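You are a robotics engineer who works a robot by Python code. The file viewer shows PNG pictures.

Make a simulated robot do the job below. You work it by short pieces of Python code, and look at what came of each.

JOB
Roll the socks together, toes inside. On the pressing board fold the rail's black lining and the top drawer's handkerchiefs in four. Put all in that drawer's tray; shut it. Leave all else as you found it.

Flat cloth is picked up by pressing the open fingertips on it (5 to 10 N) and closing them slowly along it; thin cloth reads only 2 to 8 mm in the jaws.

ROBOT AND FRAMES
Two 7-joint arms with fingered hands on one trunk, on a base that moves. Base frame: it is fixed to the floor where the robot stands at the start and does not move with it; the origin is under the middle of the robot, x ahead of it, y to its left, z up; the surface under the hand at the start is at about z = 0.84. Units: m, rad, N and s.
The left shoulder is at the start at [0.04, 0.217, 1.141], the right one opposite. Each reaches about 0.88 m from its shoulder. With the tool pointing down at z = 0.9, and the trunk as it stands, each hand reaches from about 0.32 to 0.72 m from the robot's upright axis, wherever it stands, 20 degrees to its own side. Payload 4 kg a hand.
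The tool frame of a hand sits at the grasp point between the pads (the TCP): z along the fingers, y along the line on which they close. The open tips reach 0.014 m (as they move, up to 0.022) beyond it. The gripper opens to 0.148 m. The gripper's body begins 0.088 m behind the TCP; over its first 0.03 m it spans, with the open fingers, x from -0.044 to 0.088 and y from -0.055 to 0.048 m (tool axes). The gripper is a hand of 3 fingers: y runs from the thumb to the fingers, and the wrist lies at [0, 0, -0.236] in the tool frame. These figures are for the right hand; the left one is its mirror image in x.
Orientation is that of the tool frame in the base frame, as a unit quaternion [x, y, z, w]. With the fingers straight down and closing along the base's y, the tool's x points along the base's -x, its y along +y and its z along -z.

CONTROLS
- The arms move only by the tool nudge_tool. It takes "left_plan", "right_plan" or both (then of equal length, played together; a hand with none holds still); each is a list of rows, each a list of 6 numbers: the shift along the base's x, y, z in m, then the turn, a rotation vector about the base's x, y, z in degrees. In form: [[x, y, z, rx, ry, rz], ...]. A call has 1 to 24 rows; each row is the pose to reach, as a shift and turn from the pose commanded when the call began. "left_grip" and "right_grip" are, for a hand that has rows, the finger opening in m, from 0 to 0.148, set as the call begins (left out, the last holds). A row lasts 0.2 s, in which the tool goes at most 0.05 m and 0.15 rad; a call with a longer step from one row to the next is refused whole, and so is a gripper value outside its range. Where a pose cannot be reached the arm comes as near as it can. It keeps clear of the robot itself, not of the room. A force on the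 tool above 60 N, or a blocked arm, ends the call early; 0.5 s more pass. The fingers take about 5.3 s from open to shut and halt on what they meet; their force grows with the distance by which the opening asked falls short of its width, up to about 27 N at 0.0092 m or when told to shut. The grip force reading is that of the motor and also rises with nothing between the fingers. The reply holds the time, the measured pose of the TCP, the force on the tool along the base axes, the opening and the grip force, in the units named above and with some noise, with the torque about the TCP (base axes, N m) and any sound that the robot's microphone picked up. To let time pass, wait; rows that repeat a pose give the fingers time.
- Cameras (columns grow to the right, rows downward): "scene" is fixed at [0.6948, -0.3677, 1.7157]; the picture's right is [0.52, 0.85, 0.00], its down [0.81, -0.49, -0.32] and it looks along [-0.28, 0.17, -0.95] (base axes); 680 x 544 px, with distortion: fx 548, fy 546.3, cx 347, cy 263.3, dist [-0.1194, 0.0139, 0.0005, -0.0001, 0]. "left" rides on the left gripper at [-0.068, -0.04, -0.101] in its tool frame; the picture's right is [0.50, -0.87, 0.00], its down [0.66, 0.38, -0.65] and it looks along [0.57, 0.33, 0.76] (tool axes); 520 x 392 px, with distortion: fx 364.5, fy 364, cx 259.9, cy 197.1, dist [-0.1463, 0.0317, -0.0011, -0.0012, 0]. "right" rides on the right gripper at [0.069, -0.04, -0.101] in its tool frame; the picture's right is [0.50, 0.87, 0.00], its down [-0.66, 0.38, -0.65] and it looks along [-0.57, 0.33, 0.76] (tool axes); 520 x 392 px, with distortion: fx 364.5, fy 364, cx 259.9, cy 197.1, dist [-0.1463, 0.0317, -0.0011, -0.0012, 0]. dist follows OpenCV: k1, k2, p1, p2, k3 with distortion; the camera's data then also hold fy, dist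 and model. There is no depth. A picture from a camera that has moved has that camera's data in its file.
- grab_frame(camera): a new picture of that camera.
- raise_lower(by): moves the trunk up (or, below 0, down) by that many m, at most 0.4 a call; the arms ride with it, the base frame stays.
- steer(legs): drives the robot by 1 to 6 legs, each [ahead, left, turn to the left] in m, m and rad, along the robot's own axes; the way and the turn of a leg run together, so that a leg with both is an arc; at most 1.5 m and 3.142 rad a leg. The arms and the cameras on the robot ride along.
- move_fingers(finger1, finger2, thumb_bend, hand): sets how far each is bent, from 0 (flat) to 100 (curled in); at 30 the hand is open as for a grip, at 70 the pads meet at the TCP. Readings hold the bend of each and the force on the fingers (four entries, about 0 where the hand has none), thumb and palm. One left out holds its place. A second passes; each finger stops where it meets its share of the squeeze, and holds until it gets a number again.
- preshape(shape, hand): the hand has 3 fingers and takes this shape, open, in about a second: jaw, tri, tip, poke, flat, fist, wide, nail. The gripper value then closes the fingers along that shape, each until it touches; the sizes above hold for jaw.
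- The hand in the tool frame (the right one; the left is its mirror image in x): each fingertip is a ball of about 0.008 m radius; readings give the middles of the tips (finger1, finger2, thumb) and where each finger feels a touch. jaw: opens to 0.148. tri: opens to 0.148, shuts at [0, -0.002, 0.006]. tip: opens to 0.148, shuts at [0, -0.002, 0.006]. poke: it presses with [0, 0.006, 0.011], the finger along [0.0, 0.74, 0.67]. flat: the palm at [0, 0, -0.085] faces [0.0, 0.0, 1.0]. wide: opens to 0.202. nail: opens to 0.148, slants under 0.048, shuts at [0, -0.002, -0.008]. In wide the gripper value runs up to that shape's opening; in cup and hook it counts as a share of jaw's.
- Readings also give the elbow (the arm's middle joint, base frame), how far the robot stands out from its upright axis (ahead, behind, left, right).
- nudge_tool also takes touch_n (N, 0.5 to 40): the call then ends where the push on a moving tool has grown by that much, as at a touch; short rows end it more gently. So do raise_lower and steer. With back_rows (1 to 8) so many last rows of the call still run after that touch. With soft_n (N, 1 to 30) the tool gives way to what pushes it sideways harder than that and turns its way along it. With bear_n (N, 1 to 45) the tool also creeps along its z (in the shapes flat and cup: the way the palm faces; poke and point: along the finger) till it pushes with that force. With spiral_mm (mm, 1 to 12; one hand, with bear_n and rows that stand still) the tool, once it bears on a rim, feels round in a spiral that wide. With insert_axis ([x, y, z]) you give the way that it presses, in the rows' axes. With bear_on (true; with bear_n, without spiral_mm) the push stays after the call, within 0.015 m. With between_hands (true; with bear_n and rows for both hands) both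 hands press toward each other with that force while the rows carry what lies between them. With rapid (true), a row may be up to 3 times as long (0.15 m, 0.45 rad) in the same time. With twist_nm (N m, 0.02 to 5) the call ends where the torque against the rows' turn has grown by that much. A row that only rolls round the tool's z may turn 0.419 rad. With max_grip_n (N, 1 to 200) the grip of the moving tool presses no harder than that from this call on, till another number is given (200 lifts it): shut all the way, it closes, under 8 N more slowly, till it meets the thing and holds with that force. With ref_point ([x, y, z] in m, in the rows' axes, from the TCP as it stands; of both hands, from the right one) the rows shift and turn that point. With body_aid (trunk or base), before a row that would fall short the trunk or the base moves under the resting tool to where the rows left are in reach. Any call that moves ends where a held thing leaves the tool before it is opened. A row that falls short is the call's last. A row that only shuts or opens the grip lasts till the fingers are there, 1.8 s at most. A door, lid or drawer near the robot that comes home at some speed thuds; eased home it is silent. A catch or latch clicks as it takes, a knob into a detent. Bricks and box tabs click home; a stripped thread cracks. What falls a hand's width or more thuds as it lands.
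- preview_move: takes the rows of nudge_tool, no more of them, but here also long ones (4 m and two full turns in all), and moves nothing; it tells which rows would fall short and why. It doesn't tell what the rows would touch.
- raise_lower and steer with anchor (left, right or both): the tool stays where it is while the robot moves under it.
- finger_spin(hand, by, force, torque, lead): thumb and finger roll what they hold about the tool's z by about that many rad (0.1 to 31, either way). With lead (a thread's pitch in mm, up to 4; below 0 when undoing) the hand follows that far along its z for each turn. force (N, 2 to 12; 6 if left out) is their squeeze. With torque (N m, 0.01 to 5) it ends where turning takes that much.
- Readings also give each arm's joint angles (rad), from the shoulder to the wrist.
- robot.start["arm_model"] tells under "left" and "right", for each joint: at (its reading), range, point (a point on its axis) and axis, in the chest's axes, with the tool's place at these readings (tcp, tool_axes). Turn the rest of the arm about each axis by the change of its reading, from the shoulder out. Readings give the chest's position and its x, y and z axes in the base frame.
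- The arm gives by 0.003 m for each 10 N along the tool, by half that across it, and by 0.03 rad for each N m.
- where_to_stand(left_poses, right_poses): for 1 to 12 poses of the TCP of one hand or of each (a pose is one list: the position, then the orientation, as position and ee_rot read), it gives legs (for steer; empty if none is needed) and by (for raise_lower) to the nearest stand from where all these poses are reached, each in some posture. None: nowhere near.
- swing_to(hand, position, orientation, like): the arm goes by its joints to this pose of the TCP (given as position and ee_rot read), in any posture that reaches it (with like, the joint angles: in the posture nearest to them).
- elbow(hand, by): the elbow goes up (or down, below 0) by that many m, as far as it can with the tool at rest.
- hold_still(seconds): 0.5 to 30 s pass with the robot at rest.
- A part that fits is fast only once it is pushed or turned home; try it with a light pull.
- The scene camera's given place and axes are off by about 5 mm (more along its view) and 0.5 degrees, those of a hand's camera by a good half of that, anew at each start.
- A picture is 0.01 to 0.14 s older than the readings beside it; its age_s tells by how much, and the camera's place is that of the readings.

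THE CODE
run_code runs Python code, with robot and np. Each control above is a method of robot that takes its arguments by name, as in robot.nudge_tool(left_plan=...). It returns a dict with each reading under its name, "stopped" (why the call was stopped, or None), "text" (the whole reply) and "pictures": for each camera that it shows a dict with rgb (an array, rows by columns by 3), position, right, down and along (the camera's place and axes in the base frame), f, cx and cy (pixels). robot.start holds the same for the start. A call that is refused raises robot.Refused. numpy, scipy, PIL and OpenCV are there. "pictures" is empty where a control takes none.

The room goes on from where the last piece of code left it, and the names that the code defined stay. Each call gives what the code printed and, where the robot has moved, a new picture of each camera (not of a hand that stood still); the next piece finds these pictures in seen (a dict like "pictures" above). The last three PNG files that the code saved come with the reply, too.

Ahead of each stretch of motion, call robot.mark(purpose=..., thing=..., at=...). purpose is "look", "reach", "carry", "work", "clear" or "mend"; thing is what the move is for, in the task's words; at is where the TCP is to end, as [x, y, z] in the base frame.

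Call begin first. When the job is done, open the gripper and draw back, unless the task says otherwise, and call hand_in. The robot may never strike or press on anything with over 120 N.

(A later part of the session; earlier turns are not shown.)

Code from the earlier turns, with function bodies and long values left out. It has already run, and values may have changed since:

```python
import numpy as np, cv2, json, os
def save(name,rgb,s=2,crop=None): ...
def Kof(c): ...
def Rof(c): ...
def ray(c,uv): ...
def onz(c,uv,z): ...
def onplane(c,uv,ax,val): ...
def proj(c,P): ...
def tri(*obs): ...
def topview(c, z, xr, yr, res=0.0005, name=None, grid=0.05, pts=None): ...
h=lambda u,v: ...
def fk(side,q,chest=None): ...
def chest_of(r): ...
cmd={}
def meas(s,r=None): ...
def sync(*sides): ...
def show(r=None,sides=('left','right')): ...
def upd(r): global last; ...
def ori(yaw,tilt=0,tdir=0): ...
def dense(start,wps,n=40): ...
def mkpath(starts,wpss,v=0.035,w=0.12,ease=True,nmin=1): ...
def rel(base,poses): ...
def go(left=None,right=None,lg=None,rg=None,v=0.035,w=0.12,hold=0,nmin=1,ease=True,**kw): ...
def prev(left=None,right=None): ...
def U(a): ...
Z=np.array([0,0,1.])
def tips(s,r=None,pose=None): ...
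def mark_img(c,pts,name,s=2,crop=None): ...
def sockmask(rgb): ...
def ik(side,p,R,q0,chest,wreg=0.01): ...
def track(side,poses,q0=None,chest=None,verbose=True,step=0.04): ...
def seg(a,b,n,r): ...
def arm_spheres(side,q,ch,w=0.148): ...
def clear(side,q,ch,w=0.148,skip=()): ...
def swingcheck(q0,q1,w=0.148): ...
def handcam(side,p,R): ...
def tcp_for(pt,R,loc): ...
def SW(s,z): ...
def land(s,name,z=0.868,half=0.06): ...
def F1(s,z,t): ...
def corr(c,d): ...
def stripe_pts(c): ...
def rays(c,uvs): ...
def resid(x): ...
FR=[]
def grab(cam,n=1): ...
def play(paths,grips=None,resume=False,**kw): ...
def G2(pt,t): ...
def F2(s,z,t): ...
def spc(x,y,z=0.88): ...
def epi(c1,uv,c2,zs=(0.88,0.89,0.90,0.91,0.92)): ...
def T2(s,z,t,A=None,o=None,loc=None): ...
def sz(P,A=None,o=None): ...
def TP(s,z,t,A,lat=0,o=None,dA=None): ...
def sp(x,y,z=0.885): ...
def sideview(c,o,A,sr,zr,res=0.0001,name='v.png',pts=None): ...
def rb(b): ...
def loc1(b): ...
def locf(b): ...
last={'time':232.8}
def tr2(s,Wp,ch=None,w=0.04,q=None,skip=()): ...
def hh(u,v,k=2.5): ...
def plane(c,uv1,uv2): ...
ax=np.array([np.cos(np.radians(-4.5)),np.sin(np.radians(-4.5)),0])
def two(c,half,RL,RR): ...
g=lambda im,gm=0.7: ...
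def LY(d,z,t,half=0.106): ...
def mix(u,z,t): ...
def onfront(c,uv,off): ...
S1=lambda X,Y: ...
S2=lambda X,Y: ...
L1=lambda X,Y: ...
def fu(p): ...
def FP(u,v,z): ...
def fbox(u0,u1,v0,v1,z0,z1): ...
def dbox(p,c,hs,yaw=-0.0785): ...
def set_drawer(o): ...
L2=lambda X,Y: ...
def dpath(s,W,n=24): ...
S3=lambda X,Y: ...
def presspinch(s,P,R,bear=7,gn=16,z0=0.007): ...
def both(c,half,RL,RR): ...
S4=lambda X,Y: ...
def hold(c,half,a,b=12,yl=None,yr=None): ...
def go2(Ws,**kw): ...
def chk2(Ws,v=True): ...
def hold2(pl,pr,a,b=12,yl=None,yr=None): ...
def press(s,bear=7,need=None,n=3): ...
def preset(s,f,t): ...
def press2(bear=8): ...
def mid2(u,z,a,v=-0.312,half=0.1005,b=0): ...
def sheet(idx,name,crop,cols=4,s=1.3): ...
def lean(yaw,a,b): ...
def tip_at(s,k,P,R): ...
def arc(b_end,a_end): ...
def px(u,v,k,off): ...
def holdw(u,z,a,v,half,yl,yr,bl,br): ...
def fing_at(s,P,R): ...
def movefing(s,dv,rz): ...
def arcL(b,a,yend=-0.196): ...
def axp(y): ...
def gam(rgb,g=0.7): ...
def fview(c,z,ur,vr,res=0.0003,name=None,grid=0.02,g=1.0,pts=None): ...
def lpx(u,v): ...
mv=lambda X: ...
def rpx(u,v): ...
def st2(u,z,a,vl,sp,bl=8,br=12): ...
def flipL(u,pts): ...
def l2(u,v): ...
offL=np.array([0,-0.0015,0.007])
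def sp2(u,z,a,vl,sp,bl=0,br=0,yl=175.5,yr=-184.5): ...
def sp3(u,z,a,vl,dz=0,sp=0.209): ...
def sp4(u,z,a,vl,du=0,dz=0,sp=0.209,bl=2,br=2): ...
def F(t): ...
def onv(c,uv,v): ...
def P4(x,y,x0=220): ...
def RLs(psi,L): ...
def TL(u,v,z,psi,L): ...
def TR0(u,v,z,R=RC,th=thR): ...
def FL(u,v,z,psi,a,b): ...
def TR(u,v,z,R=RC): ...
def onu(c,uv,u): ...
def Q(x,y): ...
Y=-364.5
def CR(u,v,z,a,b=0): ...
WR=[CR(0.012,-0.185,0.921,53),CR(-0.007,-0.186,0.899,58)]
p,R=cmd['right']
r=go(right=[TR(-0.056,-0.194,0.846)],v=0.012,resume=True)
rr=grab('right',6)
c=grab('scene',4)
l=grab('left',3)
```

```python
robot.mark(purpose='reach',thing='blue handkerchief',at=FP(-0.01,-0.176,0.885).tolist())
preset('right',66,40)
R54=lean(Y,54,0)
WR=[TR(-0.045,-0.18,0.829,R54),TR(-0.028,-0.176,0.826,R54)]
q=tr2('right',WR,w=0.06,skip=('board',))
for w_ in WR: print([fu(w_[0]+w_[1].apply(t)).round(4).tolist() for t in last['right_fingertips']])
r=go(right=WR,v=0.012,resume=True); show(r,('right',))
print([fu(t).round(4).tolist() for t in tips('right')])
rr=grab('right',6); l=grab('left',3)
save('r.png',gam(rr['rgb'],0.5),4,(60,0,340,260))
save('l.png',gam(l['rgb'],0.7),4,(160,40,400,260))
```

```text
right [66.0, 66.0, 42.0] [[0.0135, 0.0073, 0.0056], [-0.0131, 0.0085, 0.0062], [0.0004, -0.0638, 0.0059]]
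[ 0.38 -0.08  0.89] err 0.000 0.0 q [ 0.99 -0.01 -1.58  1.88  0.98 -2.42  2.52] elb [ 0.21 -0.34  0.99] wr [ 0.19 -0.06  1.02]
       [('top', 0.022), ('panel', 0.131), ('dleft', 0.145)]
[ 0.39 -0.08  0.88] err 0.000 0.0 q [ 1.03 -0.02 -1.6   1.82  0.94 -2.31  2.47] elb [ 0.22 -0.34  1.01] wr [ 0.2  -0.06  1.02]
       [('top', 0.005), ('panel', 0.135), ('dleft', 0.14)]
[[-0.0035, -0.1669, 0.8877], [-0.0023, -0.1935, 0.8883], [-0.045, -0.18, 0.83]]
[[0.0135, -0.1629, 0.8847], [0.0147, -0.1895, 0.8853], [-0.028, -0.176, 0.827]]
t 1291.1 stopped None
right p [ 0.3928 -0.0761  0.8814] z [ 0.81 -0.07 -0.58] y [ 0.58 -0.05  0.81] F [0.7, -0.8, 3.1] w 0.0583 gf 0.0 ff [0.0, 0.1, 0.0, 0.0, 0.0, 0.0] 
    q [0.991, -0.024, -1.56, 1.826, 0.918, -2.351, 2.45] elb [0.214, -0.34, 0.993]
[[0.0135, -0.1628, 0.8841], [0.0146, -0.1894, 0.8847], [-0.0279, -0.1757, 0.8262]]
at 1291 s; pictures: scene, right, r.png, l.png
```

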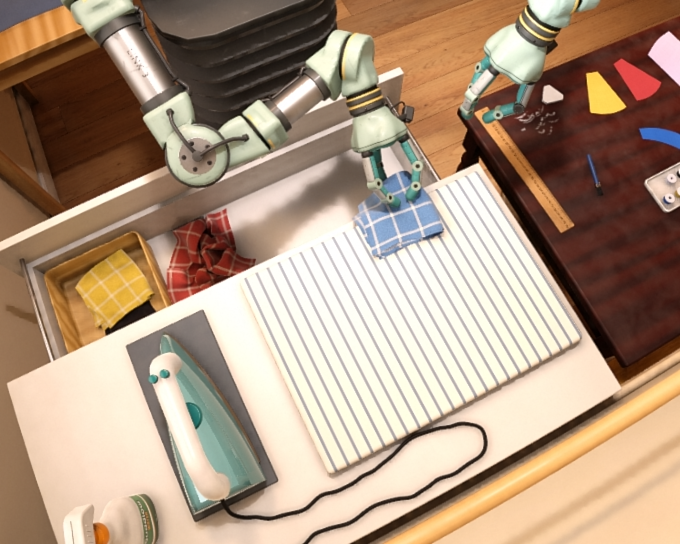

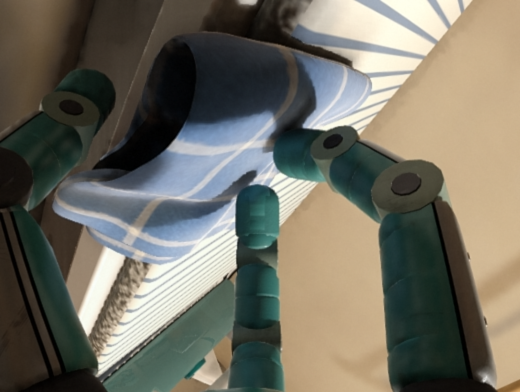

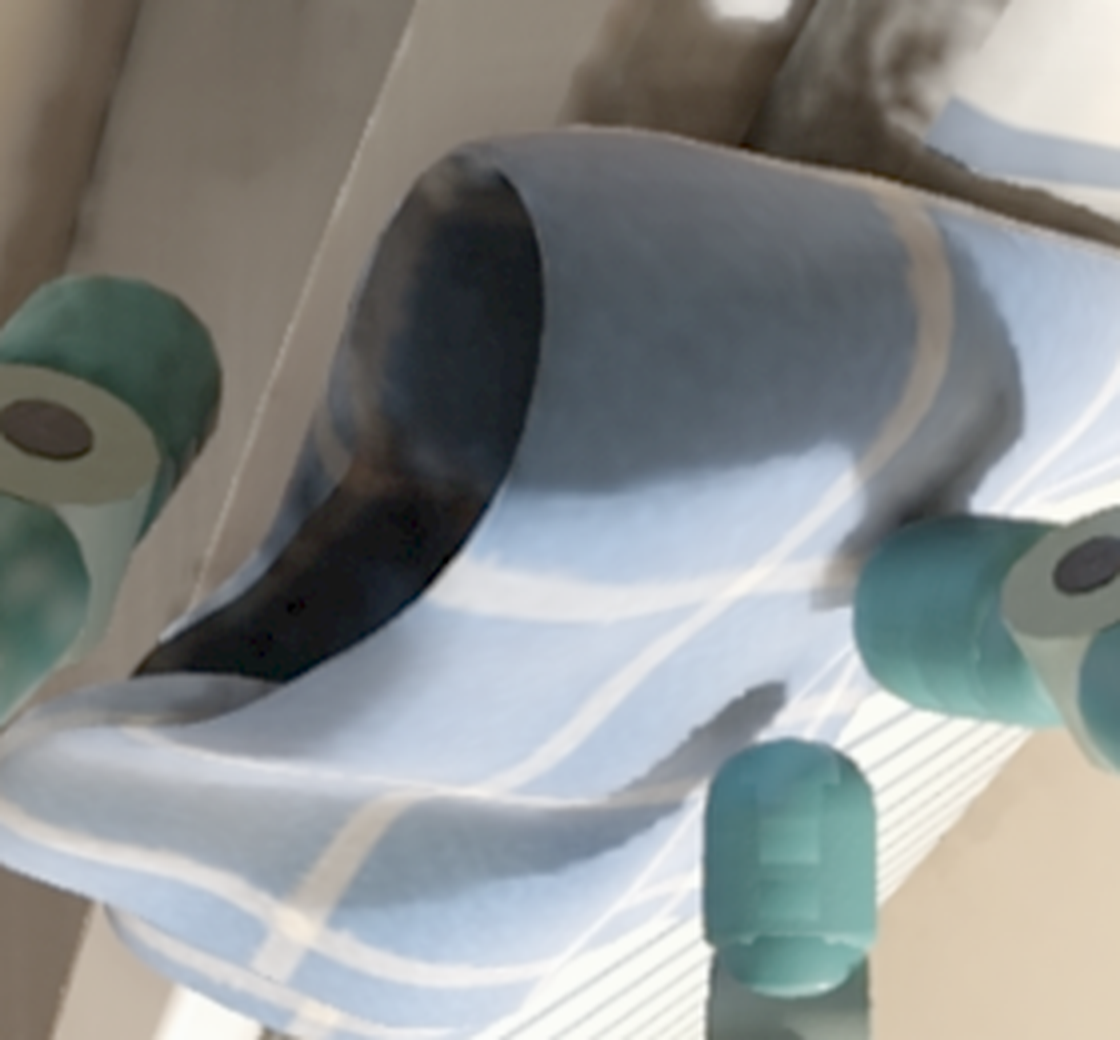

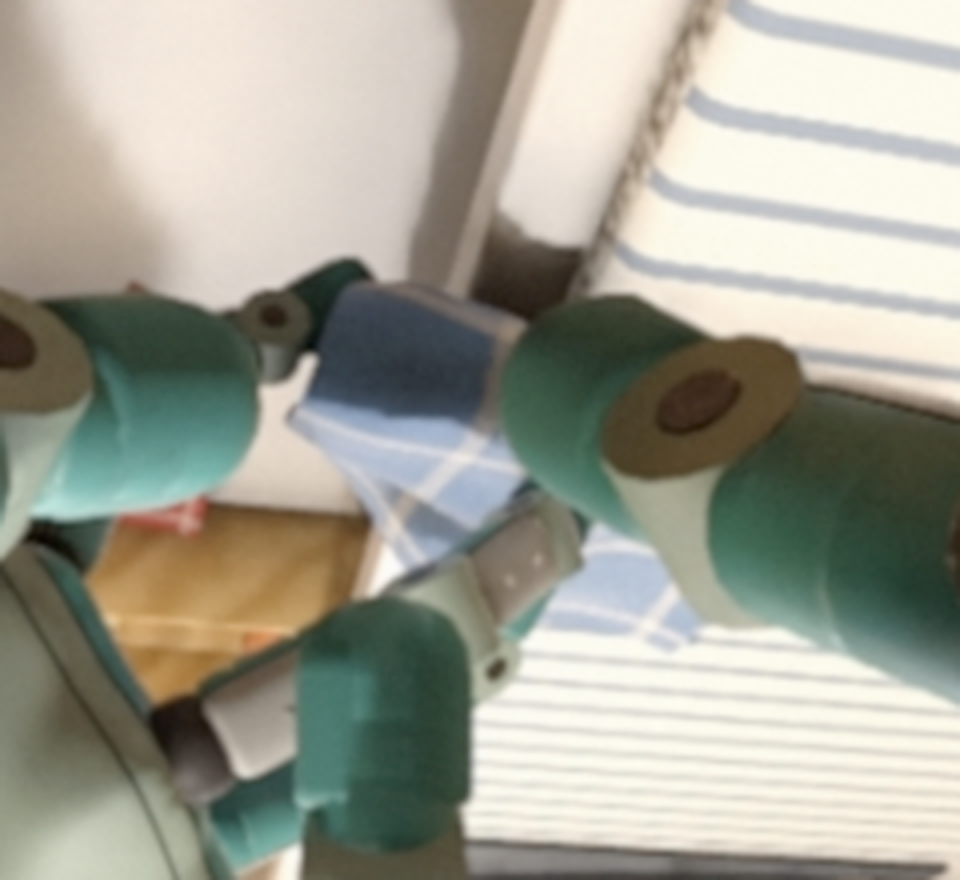

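```python
rp=[f for f in FR if f[0]=='right'][-2][2]
t=tri((rr,(151,117.5)),(rp,(201,48.75))); print('s1',F(t),t[1])
for n,q in [('s1',(151,117.5)),('under',(138,106)),('under2',(124,139))]:
    print(n,[onv(rr,q,v).round(4).tolist() for v in (-0.165,-0.17,-0.175,-0.18,-0.19)])
for q in [(60+385/4,70/4),(60+220/4,520/4)]: print('lower edge',[onu(rr,q,u).round(4).tolist() for u in (-0.008,-0.005,0.0)])
for q in [(60+565/4,110/4)]: print('upper edge',F(onz(rr,q,0.84)))
print(proj(rr,np.array([FP(-0.014,-0.176,0.830),FP(-0.014,-0.176,0.840)]))*4-np.array([240,0]))
```

```text
s1 [-0.0143 -0.1749  0.8419] [0.0003, 0.0003]
s1 [[-0.0266, -0.165, 0.851], [-0.0203, -0.17, 0.8462], [-0.0141, -0.175, 0.8414], [-0.0078, -0.18, 0.8366], [0.0048, -0.19, 0.8271]]
under [[-0.0272, -0.165, 0.8453], [-0.021, -0.17, 0.8401], [-0.0147, -0.175, 0.8348], [-0.0085, -0.18, 0.8296], [0.004, -0.19, 0.8191]]
under2 [[-0.0412, -0.165, 0.8568], [-0.0361, -0.17, 0.8524], [-0.0311, -0.175, 0.8481], [-0.026, -0.18, 0.8438], [-0.0158, -0.19, 0.8352]]
lower edge [[-0.008, -0.1479, 0.8219], [-0.005, -0.1493, 0.8191], [0.0, -0.1516, 0.8145]]
lower edge [[-0.008, -0.1979, 0.8225], [-0.005, -0.2009, 0.8198], [0.0, -0.2058, 0.8152]]
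upper edge [-0.0076 -0.1405  0.84  ]
[[282.5116 399.0252]
 [350.8779 468.7771]]
at 1291 s; pictures: none, as the robot has not moved
```

```python
R56=lean(-360,56,0)
WR=[TR(-0.04,-0.183,0.833,R54),TR(-0.048,-0.215,0.846,lean(-362,55,0)),TR(-0.046,-0.25,0.85,R56)]
RL58=lean(268,2,58)
def TLs(u,v,z,R=RL58,th=np.array([0,-0.045,0.0062])): return (FP(u,v,z)-R.apply(th)+offL,R)
WL=[(FP(-0.036,-0.04,0.95)+offL,lean(238,3,40)),(FP(-0.028,-0.085,0.915)+offL,lean(260,2,54)),TLs(-0.024,-0.10,0.843)]
tr2('right',WR,w=0.06,skip=('board',)); tr2('left',WL,w=0.04,skip=())
prev(left=WL,right=WR);
for n,W_,cp in (('L',WL,np.array([-0.068,-0.04,-0.101])),('R',WR,np.array([0.069,-0.04,-0.101]))):
    print(n,[fu(p+R.apply(cp)).round(3).tolist() for p,R in W_])
```

```text
[ 0.38 -0.08  0.89] err 0.000 0.0 q [ 0.97 -0.01 -1.53  1.88  0.95 -2.42  2.47] elb [ 0.21 -0.34  0.99] wr [ 0.19 -0.07  1.03]
       [('top', 0.019), ('panel', 0.123), ('dleft', 0.149)]
[ 0.37 -0.11  0.9 ] err 0.000 0.0 q [ 0.94  0.06 -1.5   2.01  1.   -2.54  2.47] elb [ 0.2  -0.37  0.98] wr [ 0.18 -0.1   1.04]
       [('top', 0.034), ('panel', 0.114), ('iron', 0.147)]
[ 0.37 -0.14  0.91] err 0.000 0.0 q [ 0.95  0.15 -1.51  2.1   1.   -2.54  2.44] elb [ 0.2  -0.4   0.98] wr [ 0.17 -0.13  1.04]
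       [('top', 0.035), ('panel', 0.118), ('iron', 0.136)]
[0.36 0.06 0.96] err 0.000 0.0 q [ 1.19  1.12 -1.22  1.83 -1.58  1.36  1.28] elb [0.14 0.38 1.13] wr [0.36 0.21 1.14]
       [('board', 0.076), ('top', 0.09), ('dleft', 0.171)]
[0.37 0.02 0.92] err 0.000 0.0 q [ 0.99  1.04 -1.17  1.72 -1.34  1.18  1.5 ] elb [0.15 0.37 1.09] wr [0.38 0.21 1.06]
       [('board', 0.045), ('top', 0.051), ('dleft', 0.13)]
[ 0.37 -0.02  0.89] err 0.000 0.0 q [ 0.92  0.95 -1.17  1.67 -1.3   1.09  1.6 ] elb [0.16 0.35 1.06] wr [0.38 0.18 1.02]
       [('top', 0.024), ('board', 0.03), ('dleft', 0.099)]
every row is in reach
left fingertips at the last pose, as now bent (base frame): [[0.351, -0.026, 0.891], [0.387, -0.028, 0.891], [0.37, -0.01, 0.864]]
right fingertips at the last pose, as now bent (base frame): [[0.378, -0.13, 0.909], [0.377, -0.156, 0.91], [0.337, -0.146, 0.85]]
L [[-0.081, 0.074, 0.989], [-0.094, 0.022, 0.942], [-0.095, -0.016, 0.912]]
R [[-0.112, -0.114, 0.916], [-0.124, -0.145, 0.925], [-0.124, -0.18, 0.926]]
at 1291 s; pictures: scene
```

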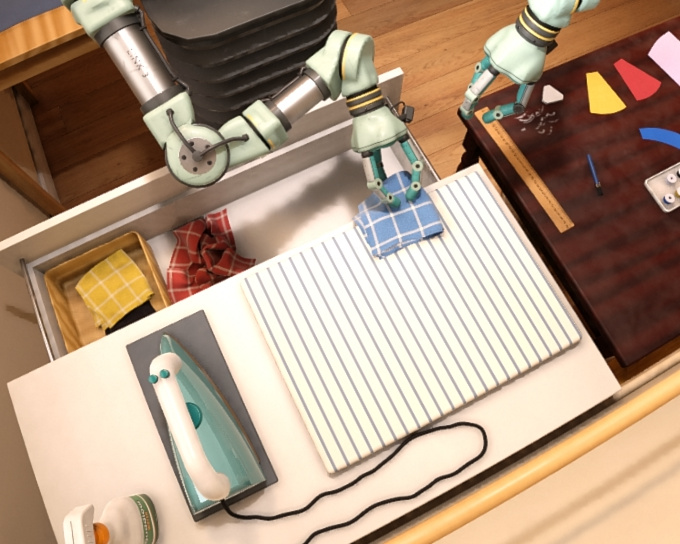

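```python
robot.mark(purpose='mend',thing='blue handkerchief',at=WL[-1][0].tolist())
WR=[TR(-0.036,-0.178,0.834,R54),TR(-0.052,-0.205,0.845,lean(-362,55,0)),TR(-0.05,-0.25,0.85,R56)]
r=go(left=WL,right=WR,v=0.025,w=0.1,resume=True); show(r)
preset('left',67,50)
print([fu(t).round(4).tolist() for t in tips('left')],[fu(t).round(4).tolist() for t in tips('right')])
rr=grab('right',3); l=grab('left',6); c=grab('scene',3)
save('r.png',gam(rr['rgb'],0.6),2)
save('l.png',gam(l['rgb'],0.6),2)
fview(c,0.868,(-0.06,0.16),(-0.30,-0.05),res=0.00025,name='a.png')
```

```text
t 1294.5 stopped None
left p [ 0.3693 -0.0157  0.8839] z [-0.04 -0.85 -0.53] y [-0.02 -0.53  0.85] F [1.7, -0.2, 2.4] w 0.0248 gf 0.0 ff [0.0, 0.0, 0.1, 0.0, 0.1, 0.0] 
    q [0.895, 0.962, -1.159, 1.669, -1.29, 1.086, 1.571] elb [0.152, 0.346, 1.057]
right p [ 0.3641 -0.1433  0.9062] z [ 0.83 -0.07 -0.56] y [0.56 0.03 0.83] F [2.0, -0.6, 2.6] w 0.0583 gf 0.0 ff [0.1, 0.1, 0.1, 0.0, 0.1, 0.0] 
    q [0.932, 0.14, -1.503, 2.119, 1.018, -2.601, 2.471] elb [0.199, -0.399, 0.976]
left [67.0, 67.0, 51.0] [[-0.0125, 0.0071, 0.0065], [0.0115, 0.0068, 0.0059], [-0.0003, -0.0451, 0.0059]]
[[-0.0354, -0.1287, 0.8874], [-0.0114, -0.1272, 0.8873], [-0.0244, -0.1002, 0.8433]] [[-0.0106, -0.2313, 0.9082], [-0.0083, -0.2577, 0.9105], [-0.0492, -0.2498, 0.8499]]
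at 1296 s; pictures: scene, right, left, r.png, l.png, a.png
```

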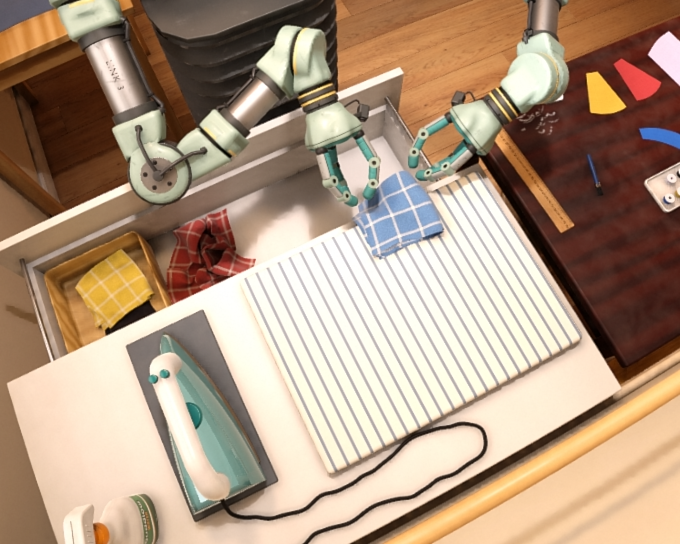

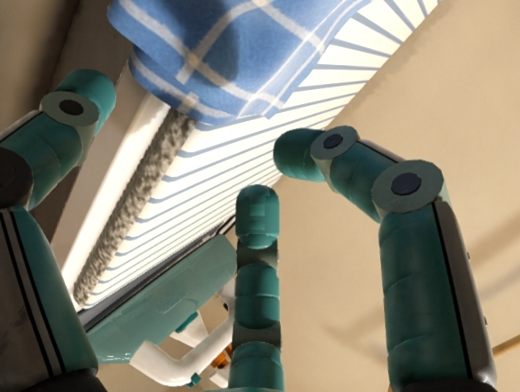

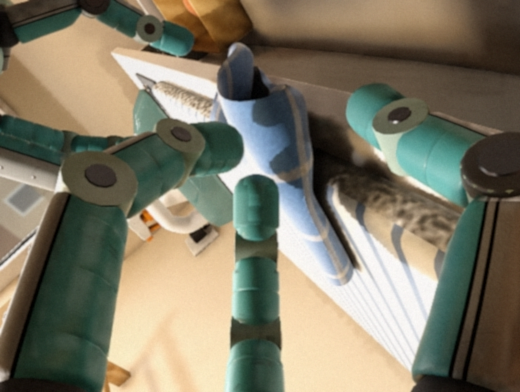

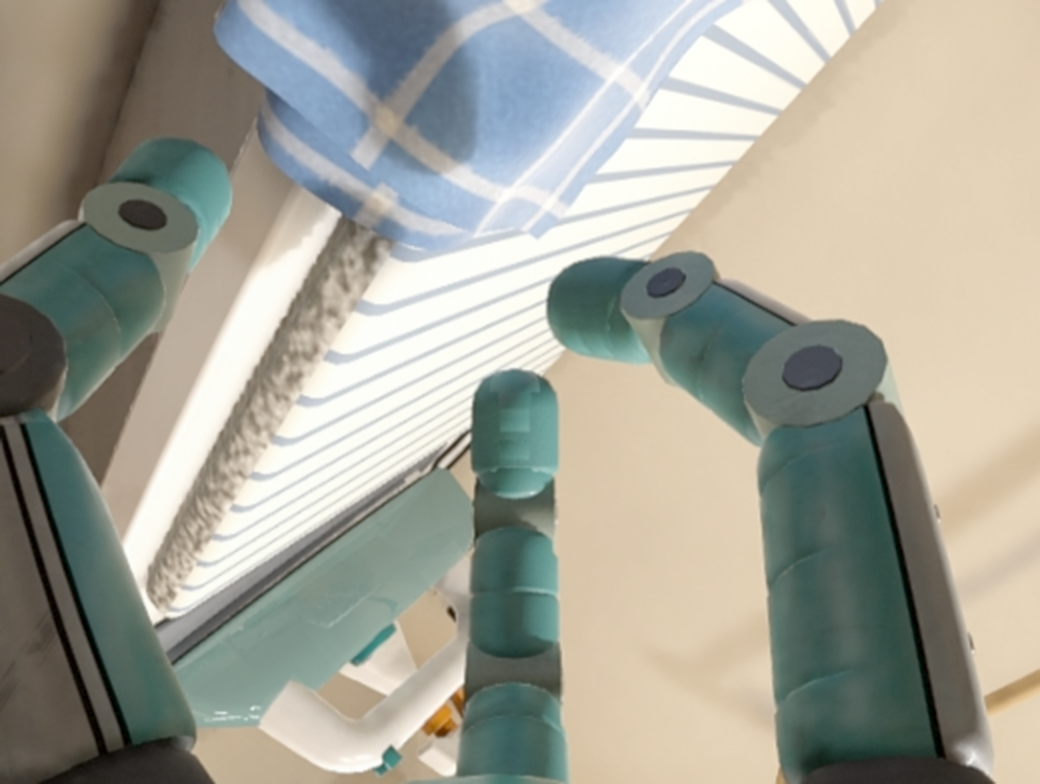

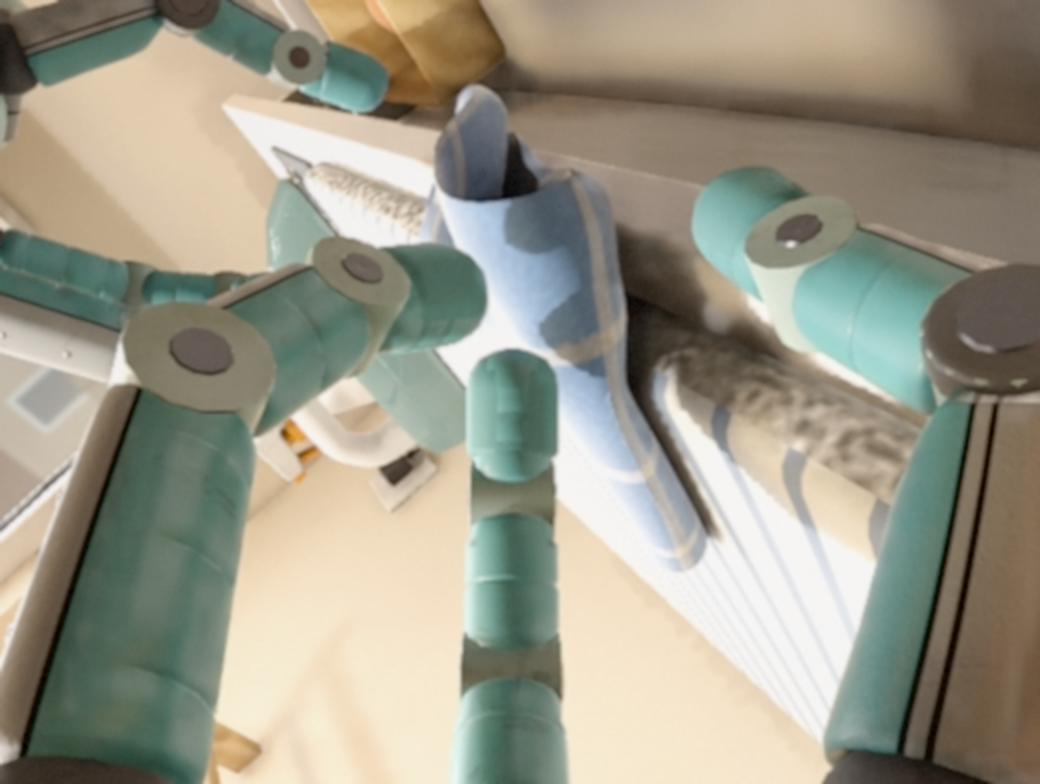

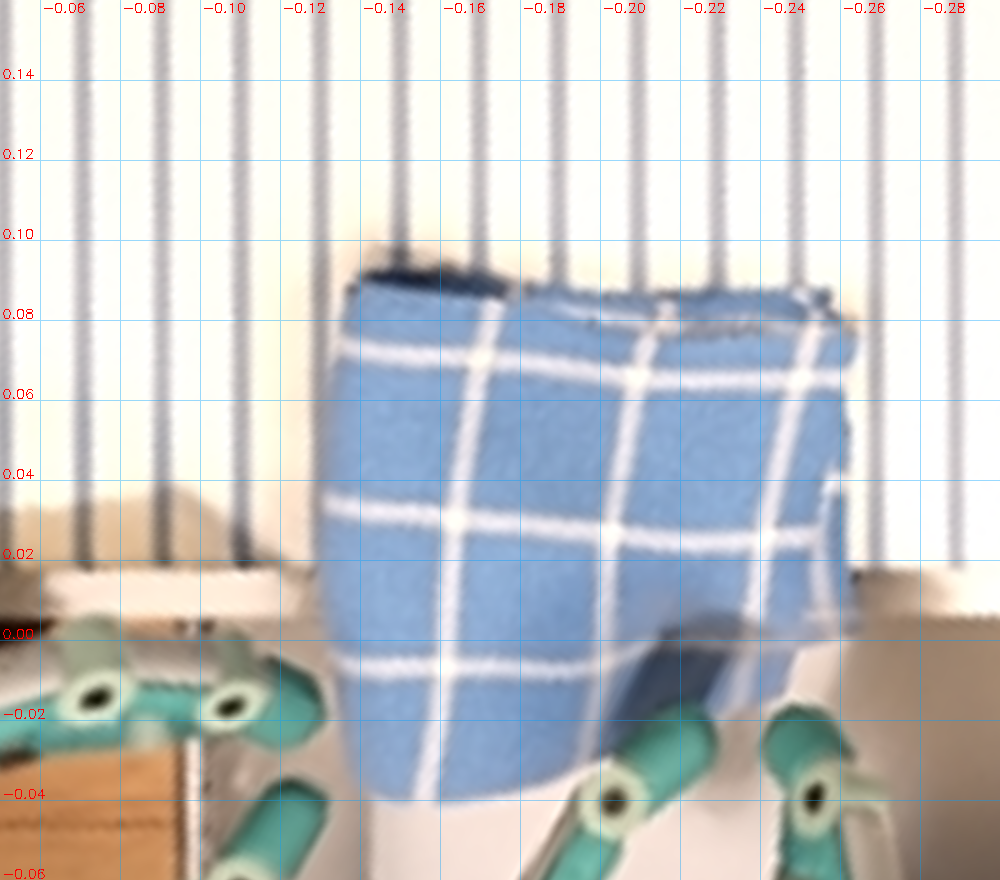

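```python
for n,q in [('topcorner',(445,195)),('midline end',(572,172)),('under0',(600,185)),('under1',(618,240)),('under2',(627,310)),('bottomtip',(520,140))]:
    print(n,[onv(l,(q[0]/2,q[1]/2),v).round(4).tolist() for v in (-0.135,-0.145,-0.155,-0.175)])
```

```text
topcorner [[-0.0468, -0.135, 0.8737], [-0.0429, -0.145, 0.8713], [-0.0391, -0.155, 0.8688], [-0.0314, -0.175, 0.864]]
midline end [[-0.0341, -0.135, 0.8502], [-0.0292, -0.145, 0.8458], [-0.0243, -0.155, 0.8415], [-0.0146, -0.175, 0.8328]]
under0 [[-0.028, -0.135, 0.8462], [-0.0226, -0.145, 0.8416], [-0.0172, -0.155, 0.8369], [-0.0064, -0.175, 0.8275]]
under1 [[-0.0154, -0.135, 0.8484], [-0.009, -0.145, 0.8439], [-0.0026, -0.155, 0.8394], [0.0103, -0.175, 0.8304]]
under2 [[-0.0002, -0.135, 0.8542], [0.0075, -0.145, 0.8502], [0.0151, -0.155, 0.8462], [0.0305, -0.175, 0.8381]]
bottomtip [[-0.0459, -0.135, 0.8562], [-0.0419, -0.145, 0.8523], [-0.038, -0.155, 0.8484], [-0.0302, -0.175, 0.8407]]
at 1296 s; pictures: none, as the robot has not moved
```

```python
preset('left',67,42)
RL58=lean(272,5,58)
def TLc(u,v,z,R=None): return tip_at('left',2,FP(u,v,z)+offL,R or RL58)
WL=[TLc(-0.021,-0.115,0.8315),TLc(-0.0205,-0.149,0.8315)]
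r=go(left=WL,v=0.012,touch_n=6,resume=True); show(r,('left',))
print([fu(t).round(4).tolist() for t in tips('left')])
l=grab('left',4); save('l0.png',gam(l['rgb'],0.55),3,(150,0,480,280))
r=go(left=[TLc(-0.0225,-0.149,0.843),TLc(-0.026,-0.149,0.858)],v=0.008,resume=True); show(r,('left',))
print([fu(t).round(4).tolist() for t in tips('left')])
l=grab('left',4); save('l.png',gam(l['rgb'],0.55),3,(150,0,480,280))
```

```text
left [67.0, 67.0, 43.0] [[-0.0125, 0.0071, 0.0065], [0.0115, 0.0068, 0.0059], [-0.0002, -0.0589, 0.0058]]
t 1299.4 stopped None
left p [ 0.3715 -0.0732  0.8854] z [ 0.   -0.85 -0.52] y [ 0.03 -0.52  0.85] F [1.1, 0.6, 1.4] w 0.0522 gf 0.0 ff [0.0, 0.0, 0.1, 0.1, 0.0, 0.1] 
    q [0.915, 0.878, -1.196, 1.745, -1.393, 0.925, 1.848] elb [0.171, 0.323, 1.046]
[[-0.0283, -0.1855, 0.8883], [-0.0045, -0.1825, 0.8879], [-0.0206, -0.1494, 0.8322]]
t 1300.7 stopped None
left p [ 0.3663 -0.0722  0.9114] z [ 0.   -0.85 -0.53] y [ 0.03 -0.53  0.85] F [1.6, 0.1, 0.7] w 0.0522 gf 0.1 ff [0.0, 0.0, 0.1, 0.0, 0.0, 0.1] 
    q [0.953, 0.908, -1.19, 1.812, -1.408, 0.932, 1.922] elb [0.17, 0.331, 1.059]
[[-0.0336, -0.1849, 0.9143], [-0.0098, -0.1819, 0.9138], [-0.0259, -0.1487, 0.8583]]
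at 1301 s; pictures: scene, left, l0.png, l.png
```

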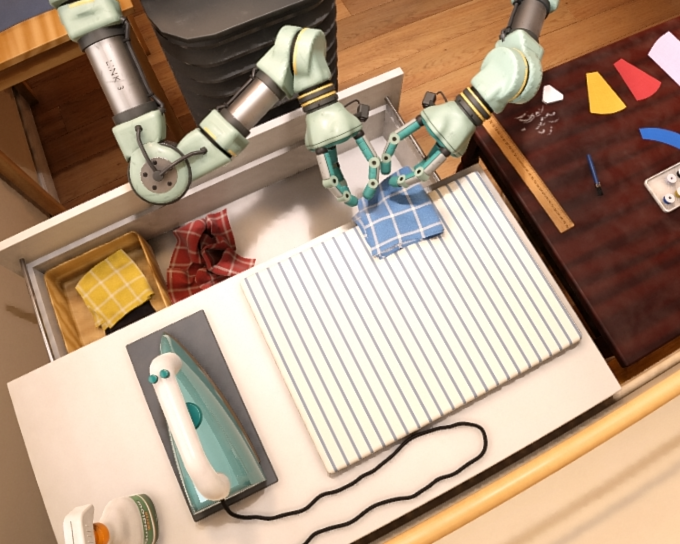

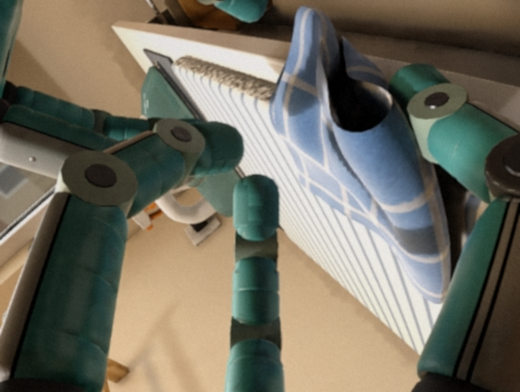

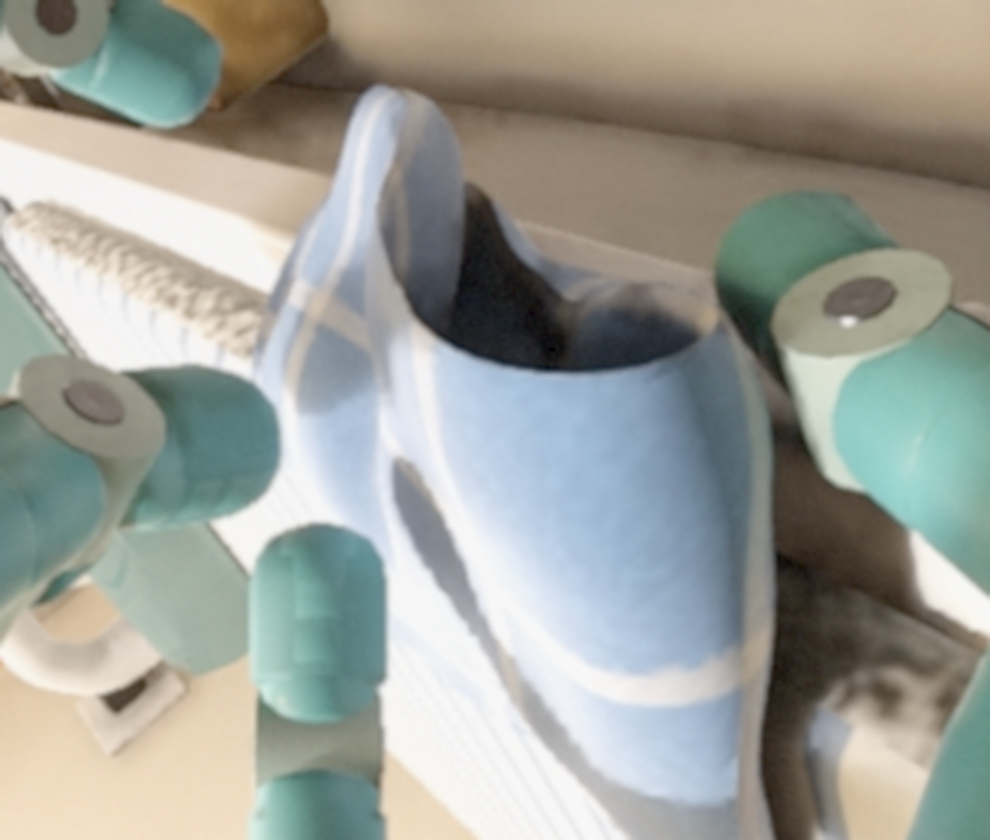

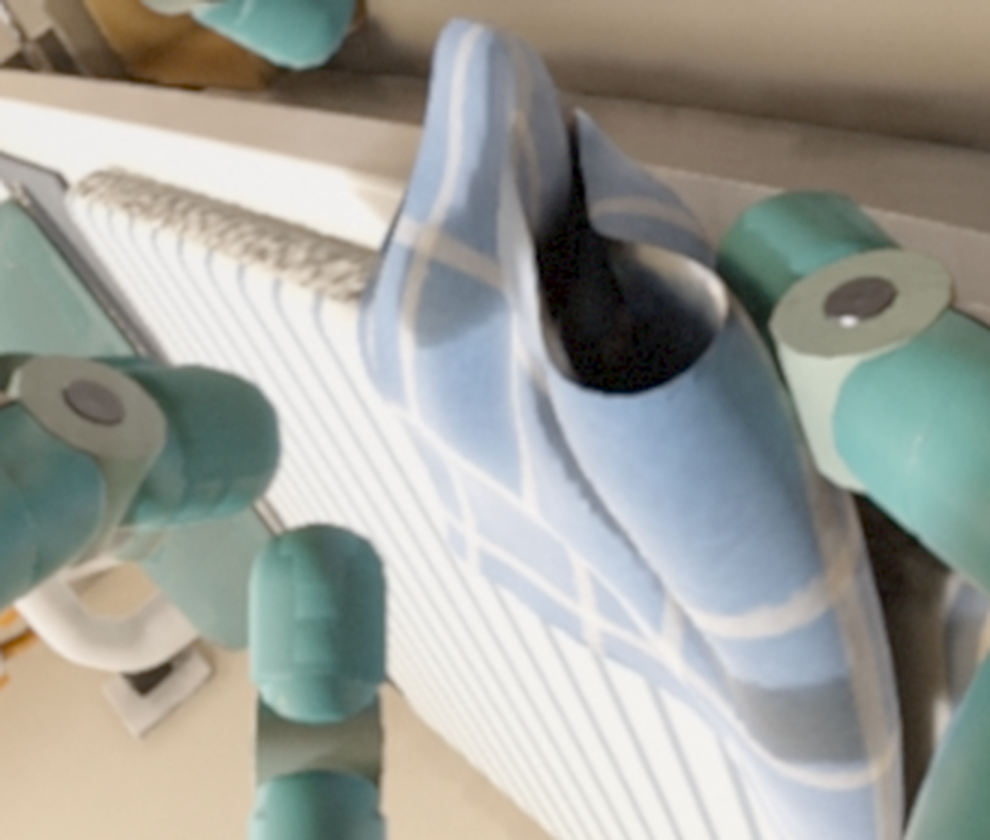

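```python
p,R=cmd['left']; yv=R.apply([0,1,0])
pe=p-0.021*yv+0.004*ax
ks=[0,0]+list(np.linspace(0.07,1,14))+[1,1,1]
r=play({'left':[(p+(pe-p)*k,R) for k in ks]},{'left':0},resume=True,max_grip_n=12); show(r,('left',))
print([fu(t).round(4).tolist() for t in tips('left')],r['left_bend'])
l=grab('left',4); save('l.png',gam(l['rgb'],0.55),3,(100,0,430,280))
rr=grab('right',3); c=grab('scene',3)
save('r.png',gam(rr['rgb'],0.6),2)
fview(c,0.868,(-0.06,0.16),(-0.30,-0.05),res=0.00025,name='a.png')
```

```text
t 1307.7 stopped None
left p [ 0.3693 -0.0617  0.8936] z [ 0.   -0.85 -0.52] y [ 0.03 -0.52  0.85] F [1.6, 0.1, 0.9] w 0.0 gf 11.7 ff [0.0, 0.0, 0.0, 0.0, 0.1, 0.0] 
    q [0.918, 0.909, -1.185, 1.765, -1.377, 0.942, 1.836] elb [0.165, 0.332, 1.052]
[[-0.0244, -0.1724, 0.891], [-0.014, -0.1727, 0.8903], [-0.0198, -0.1621, 0.8798]] [70.0, 70.0, 68.0]
at 1308 s; pictures: scene, left, l.png, r.png, a.png
```

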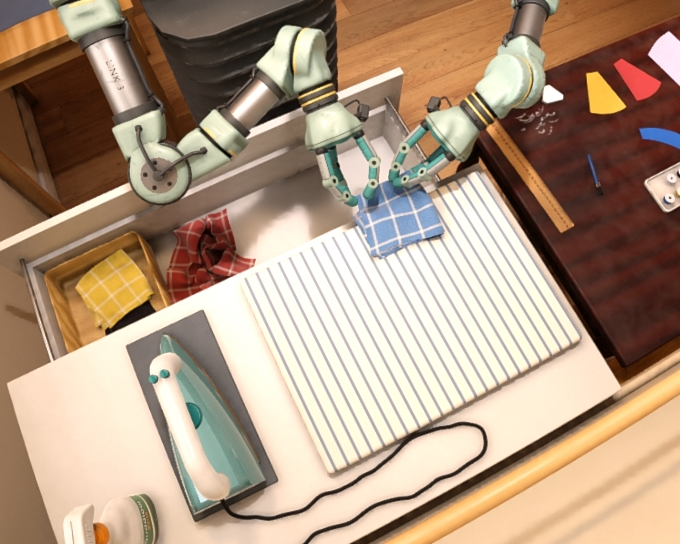

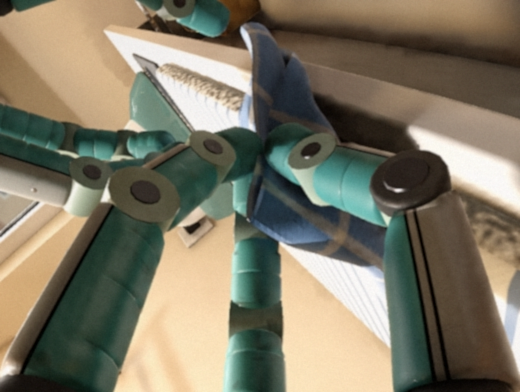

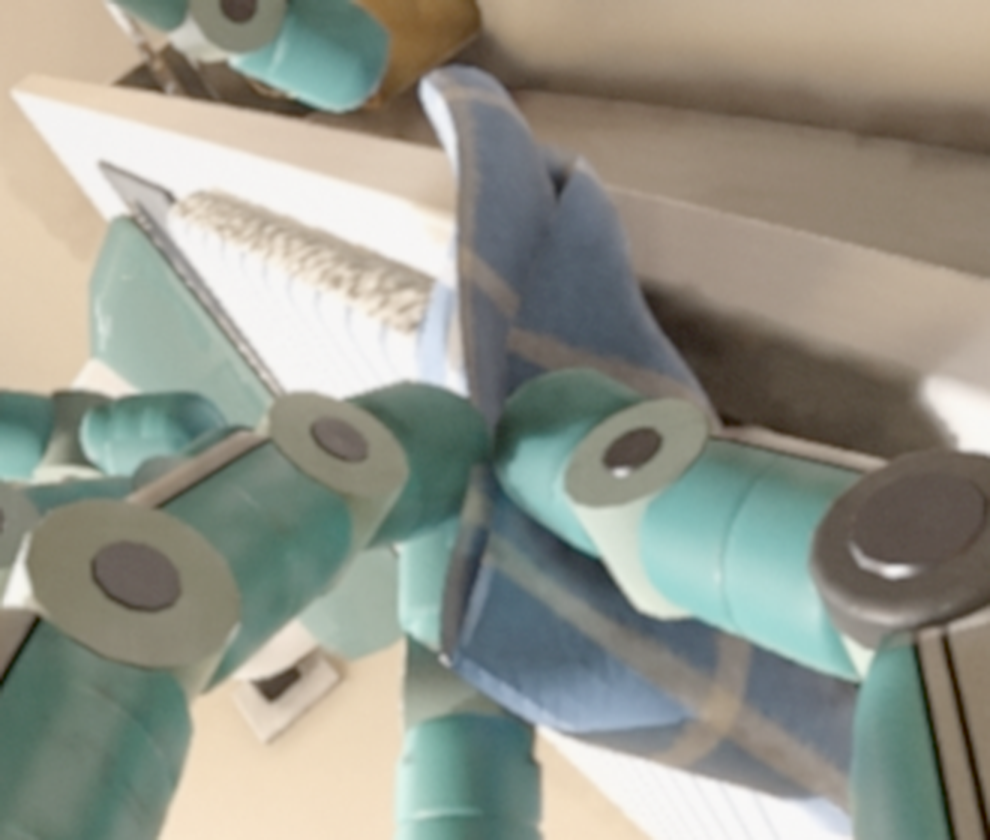

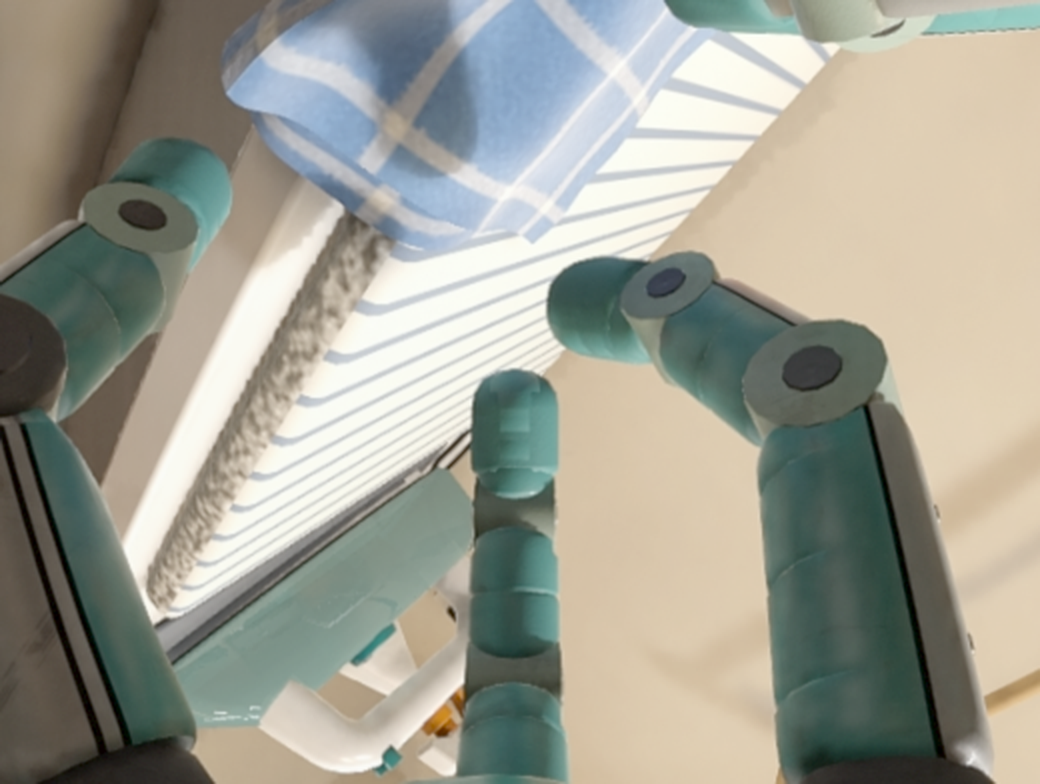

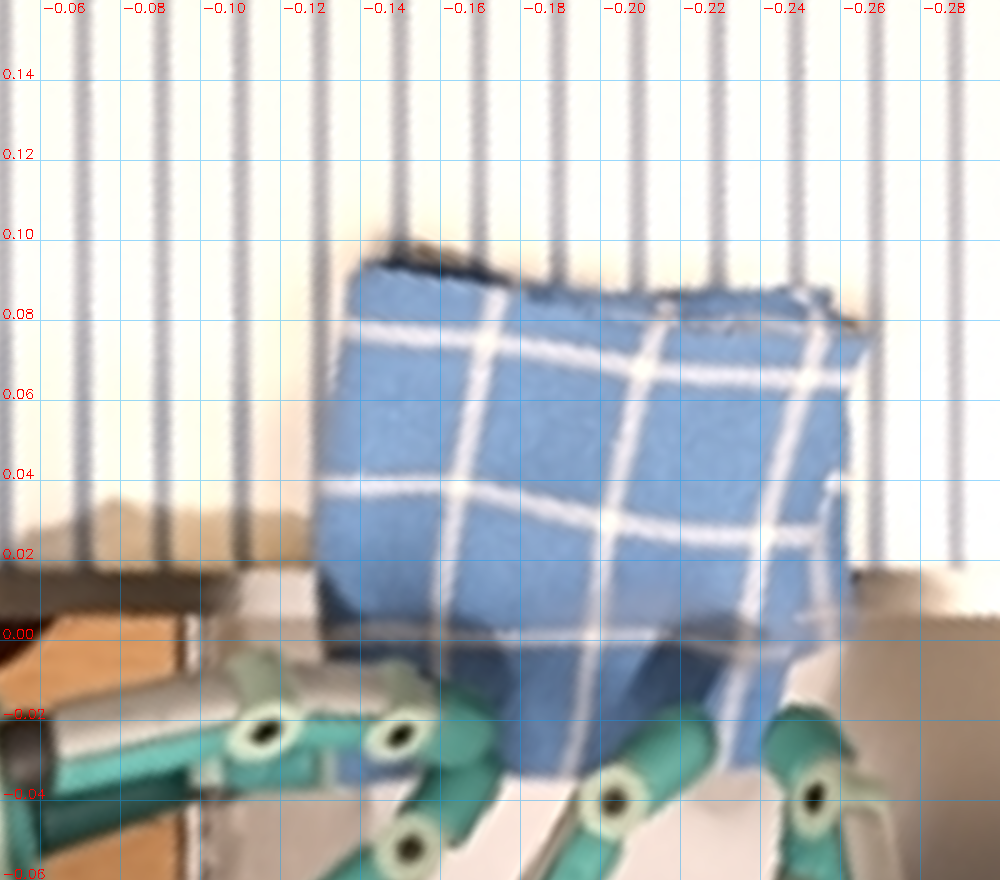

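```python
l=grab('left',10); save('l.png',gam(l['rgb'],0.45),7,(220,10,370,170))
def Q(x,y): return (100+x/3,y/3)
for n,q in [('bs1',(505,335)),('bmid',(530,260)),('btip',(580,160)),('bunder',(640,290)),('ts2',(468,260)),('tend',(440,90))]:
    print(n,[onv(l,Q(*q),v).round(4).tolist() for v in (-0.18,-0.195,-0.21,-0.23,-0.25)])
```

```text
bs1 [[-0.0269, -0.18, 0.8713], [-0.018, -0.195, 0.866], [-0.0092, -0.21, 0.8607], [0.0027, -0.23, 0.8536], [0.0145, -0.25, 0.8465]]
bmid [[-0.0331, -0.18, 0.8636], [-0.025, -0.195, 0.8573], [-0.0169, -0.21, 0.8509], [-0.0061, -0.23, 0.8425], [0.0047, -0.25, 0.8341]]
btip [[-0.0397, -0.18, 0.8514], [-0.0325, -0.195, 0.8435], [-0.0252, -0.21, 0.8356], [-0.0155, -0.23, 0.8251], [-0.0059, -0.25, 0.8147]]
bunder [[-0.019, -0.18, 0.8511], [-0.0091, -0.195, 0.8432], [0.0008, -0.21, 0.8353], [0.014, -0.23, 0.8248], [0.0271, -0.25, 0.8143]]
ts2 [[-0.0384, -0.18, 0.8708], [-0.031, -0.195, 0.8654], [-0.0236, -0.21, 0.86], [-0.0137, -0.23, 0.8529], [-0.0038, -0.25, 0.8457]]
tend [[-0.0574, -0.18, 0.8638], [-0.0524, -0.195, 0.8575], [-0.0474, -0.21, 0.8512], [-0.0408, -0.23, 0.8428], [-0.0341, -0.25, 0.8344]]
at 1308 s; pictures: l.png
```

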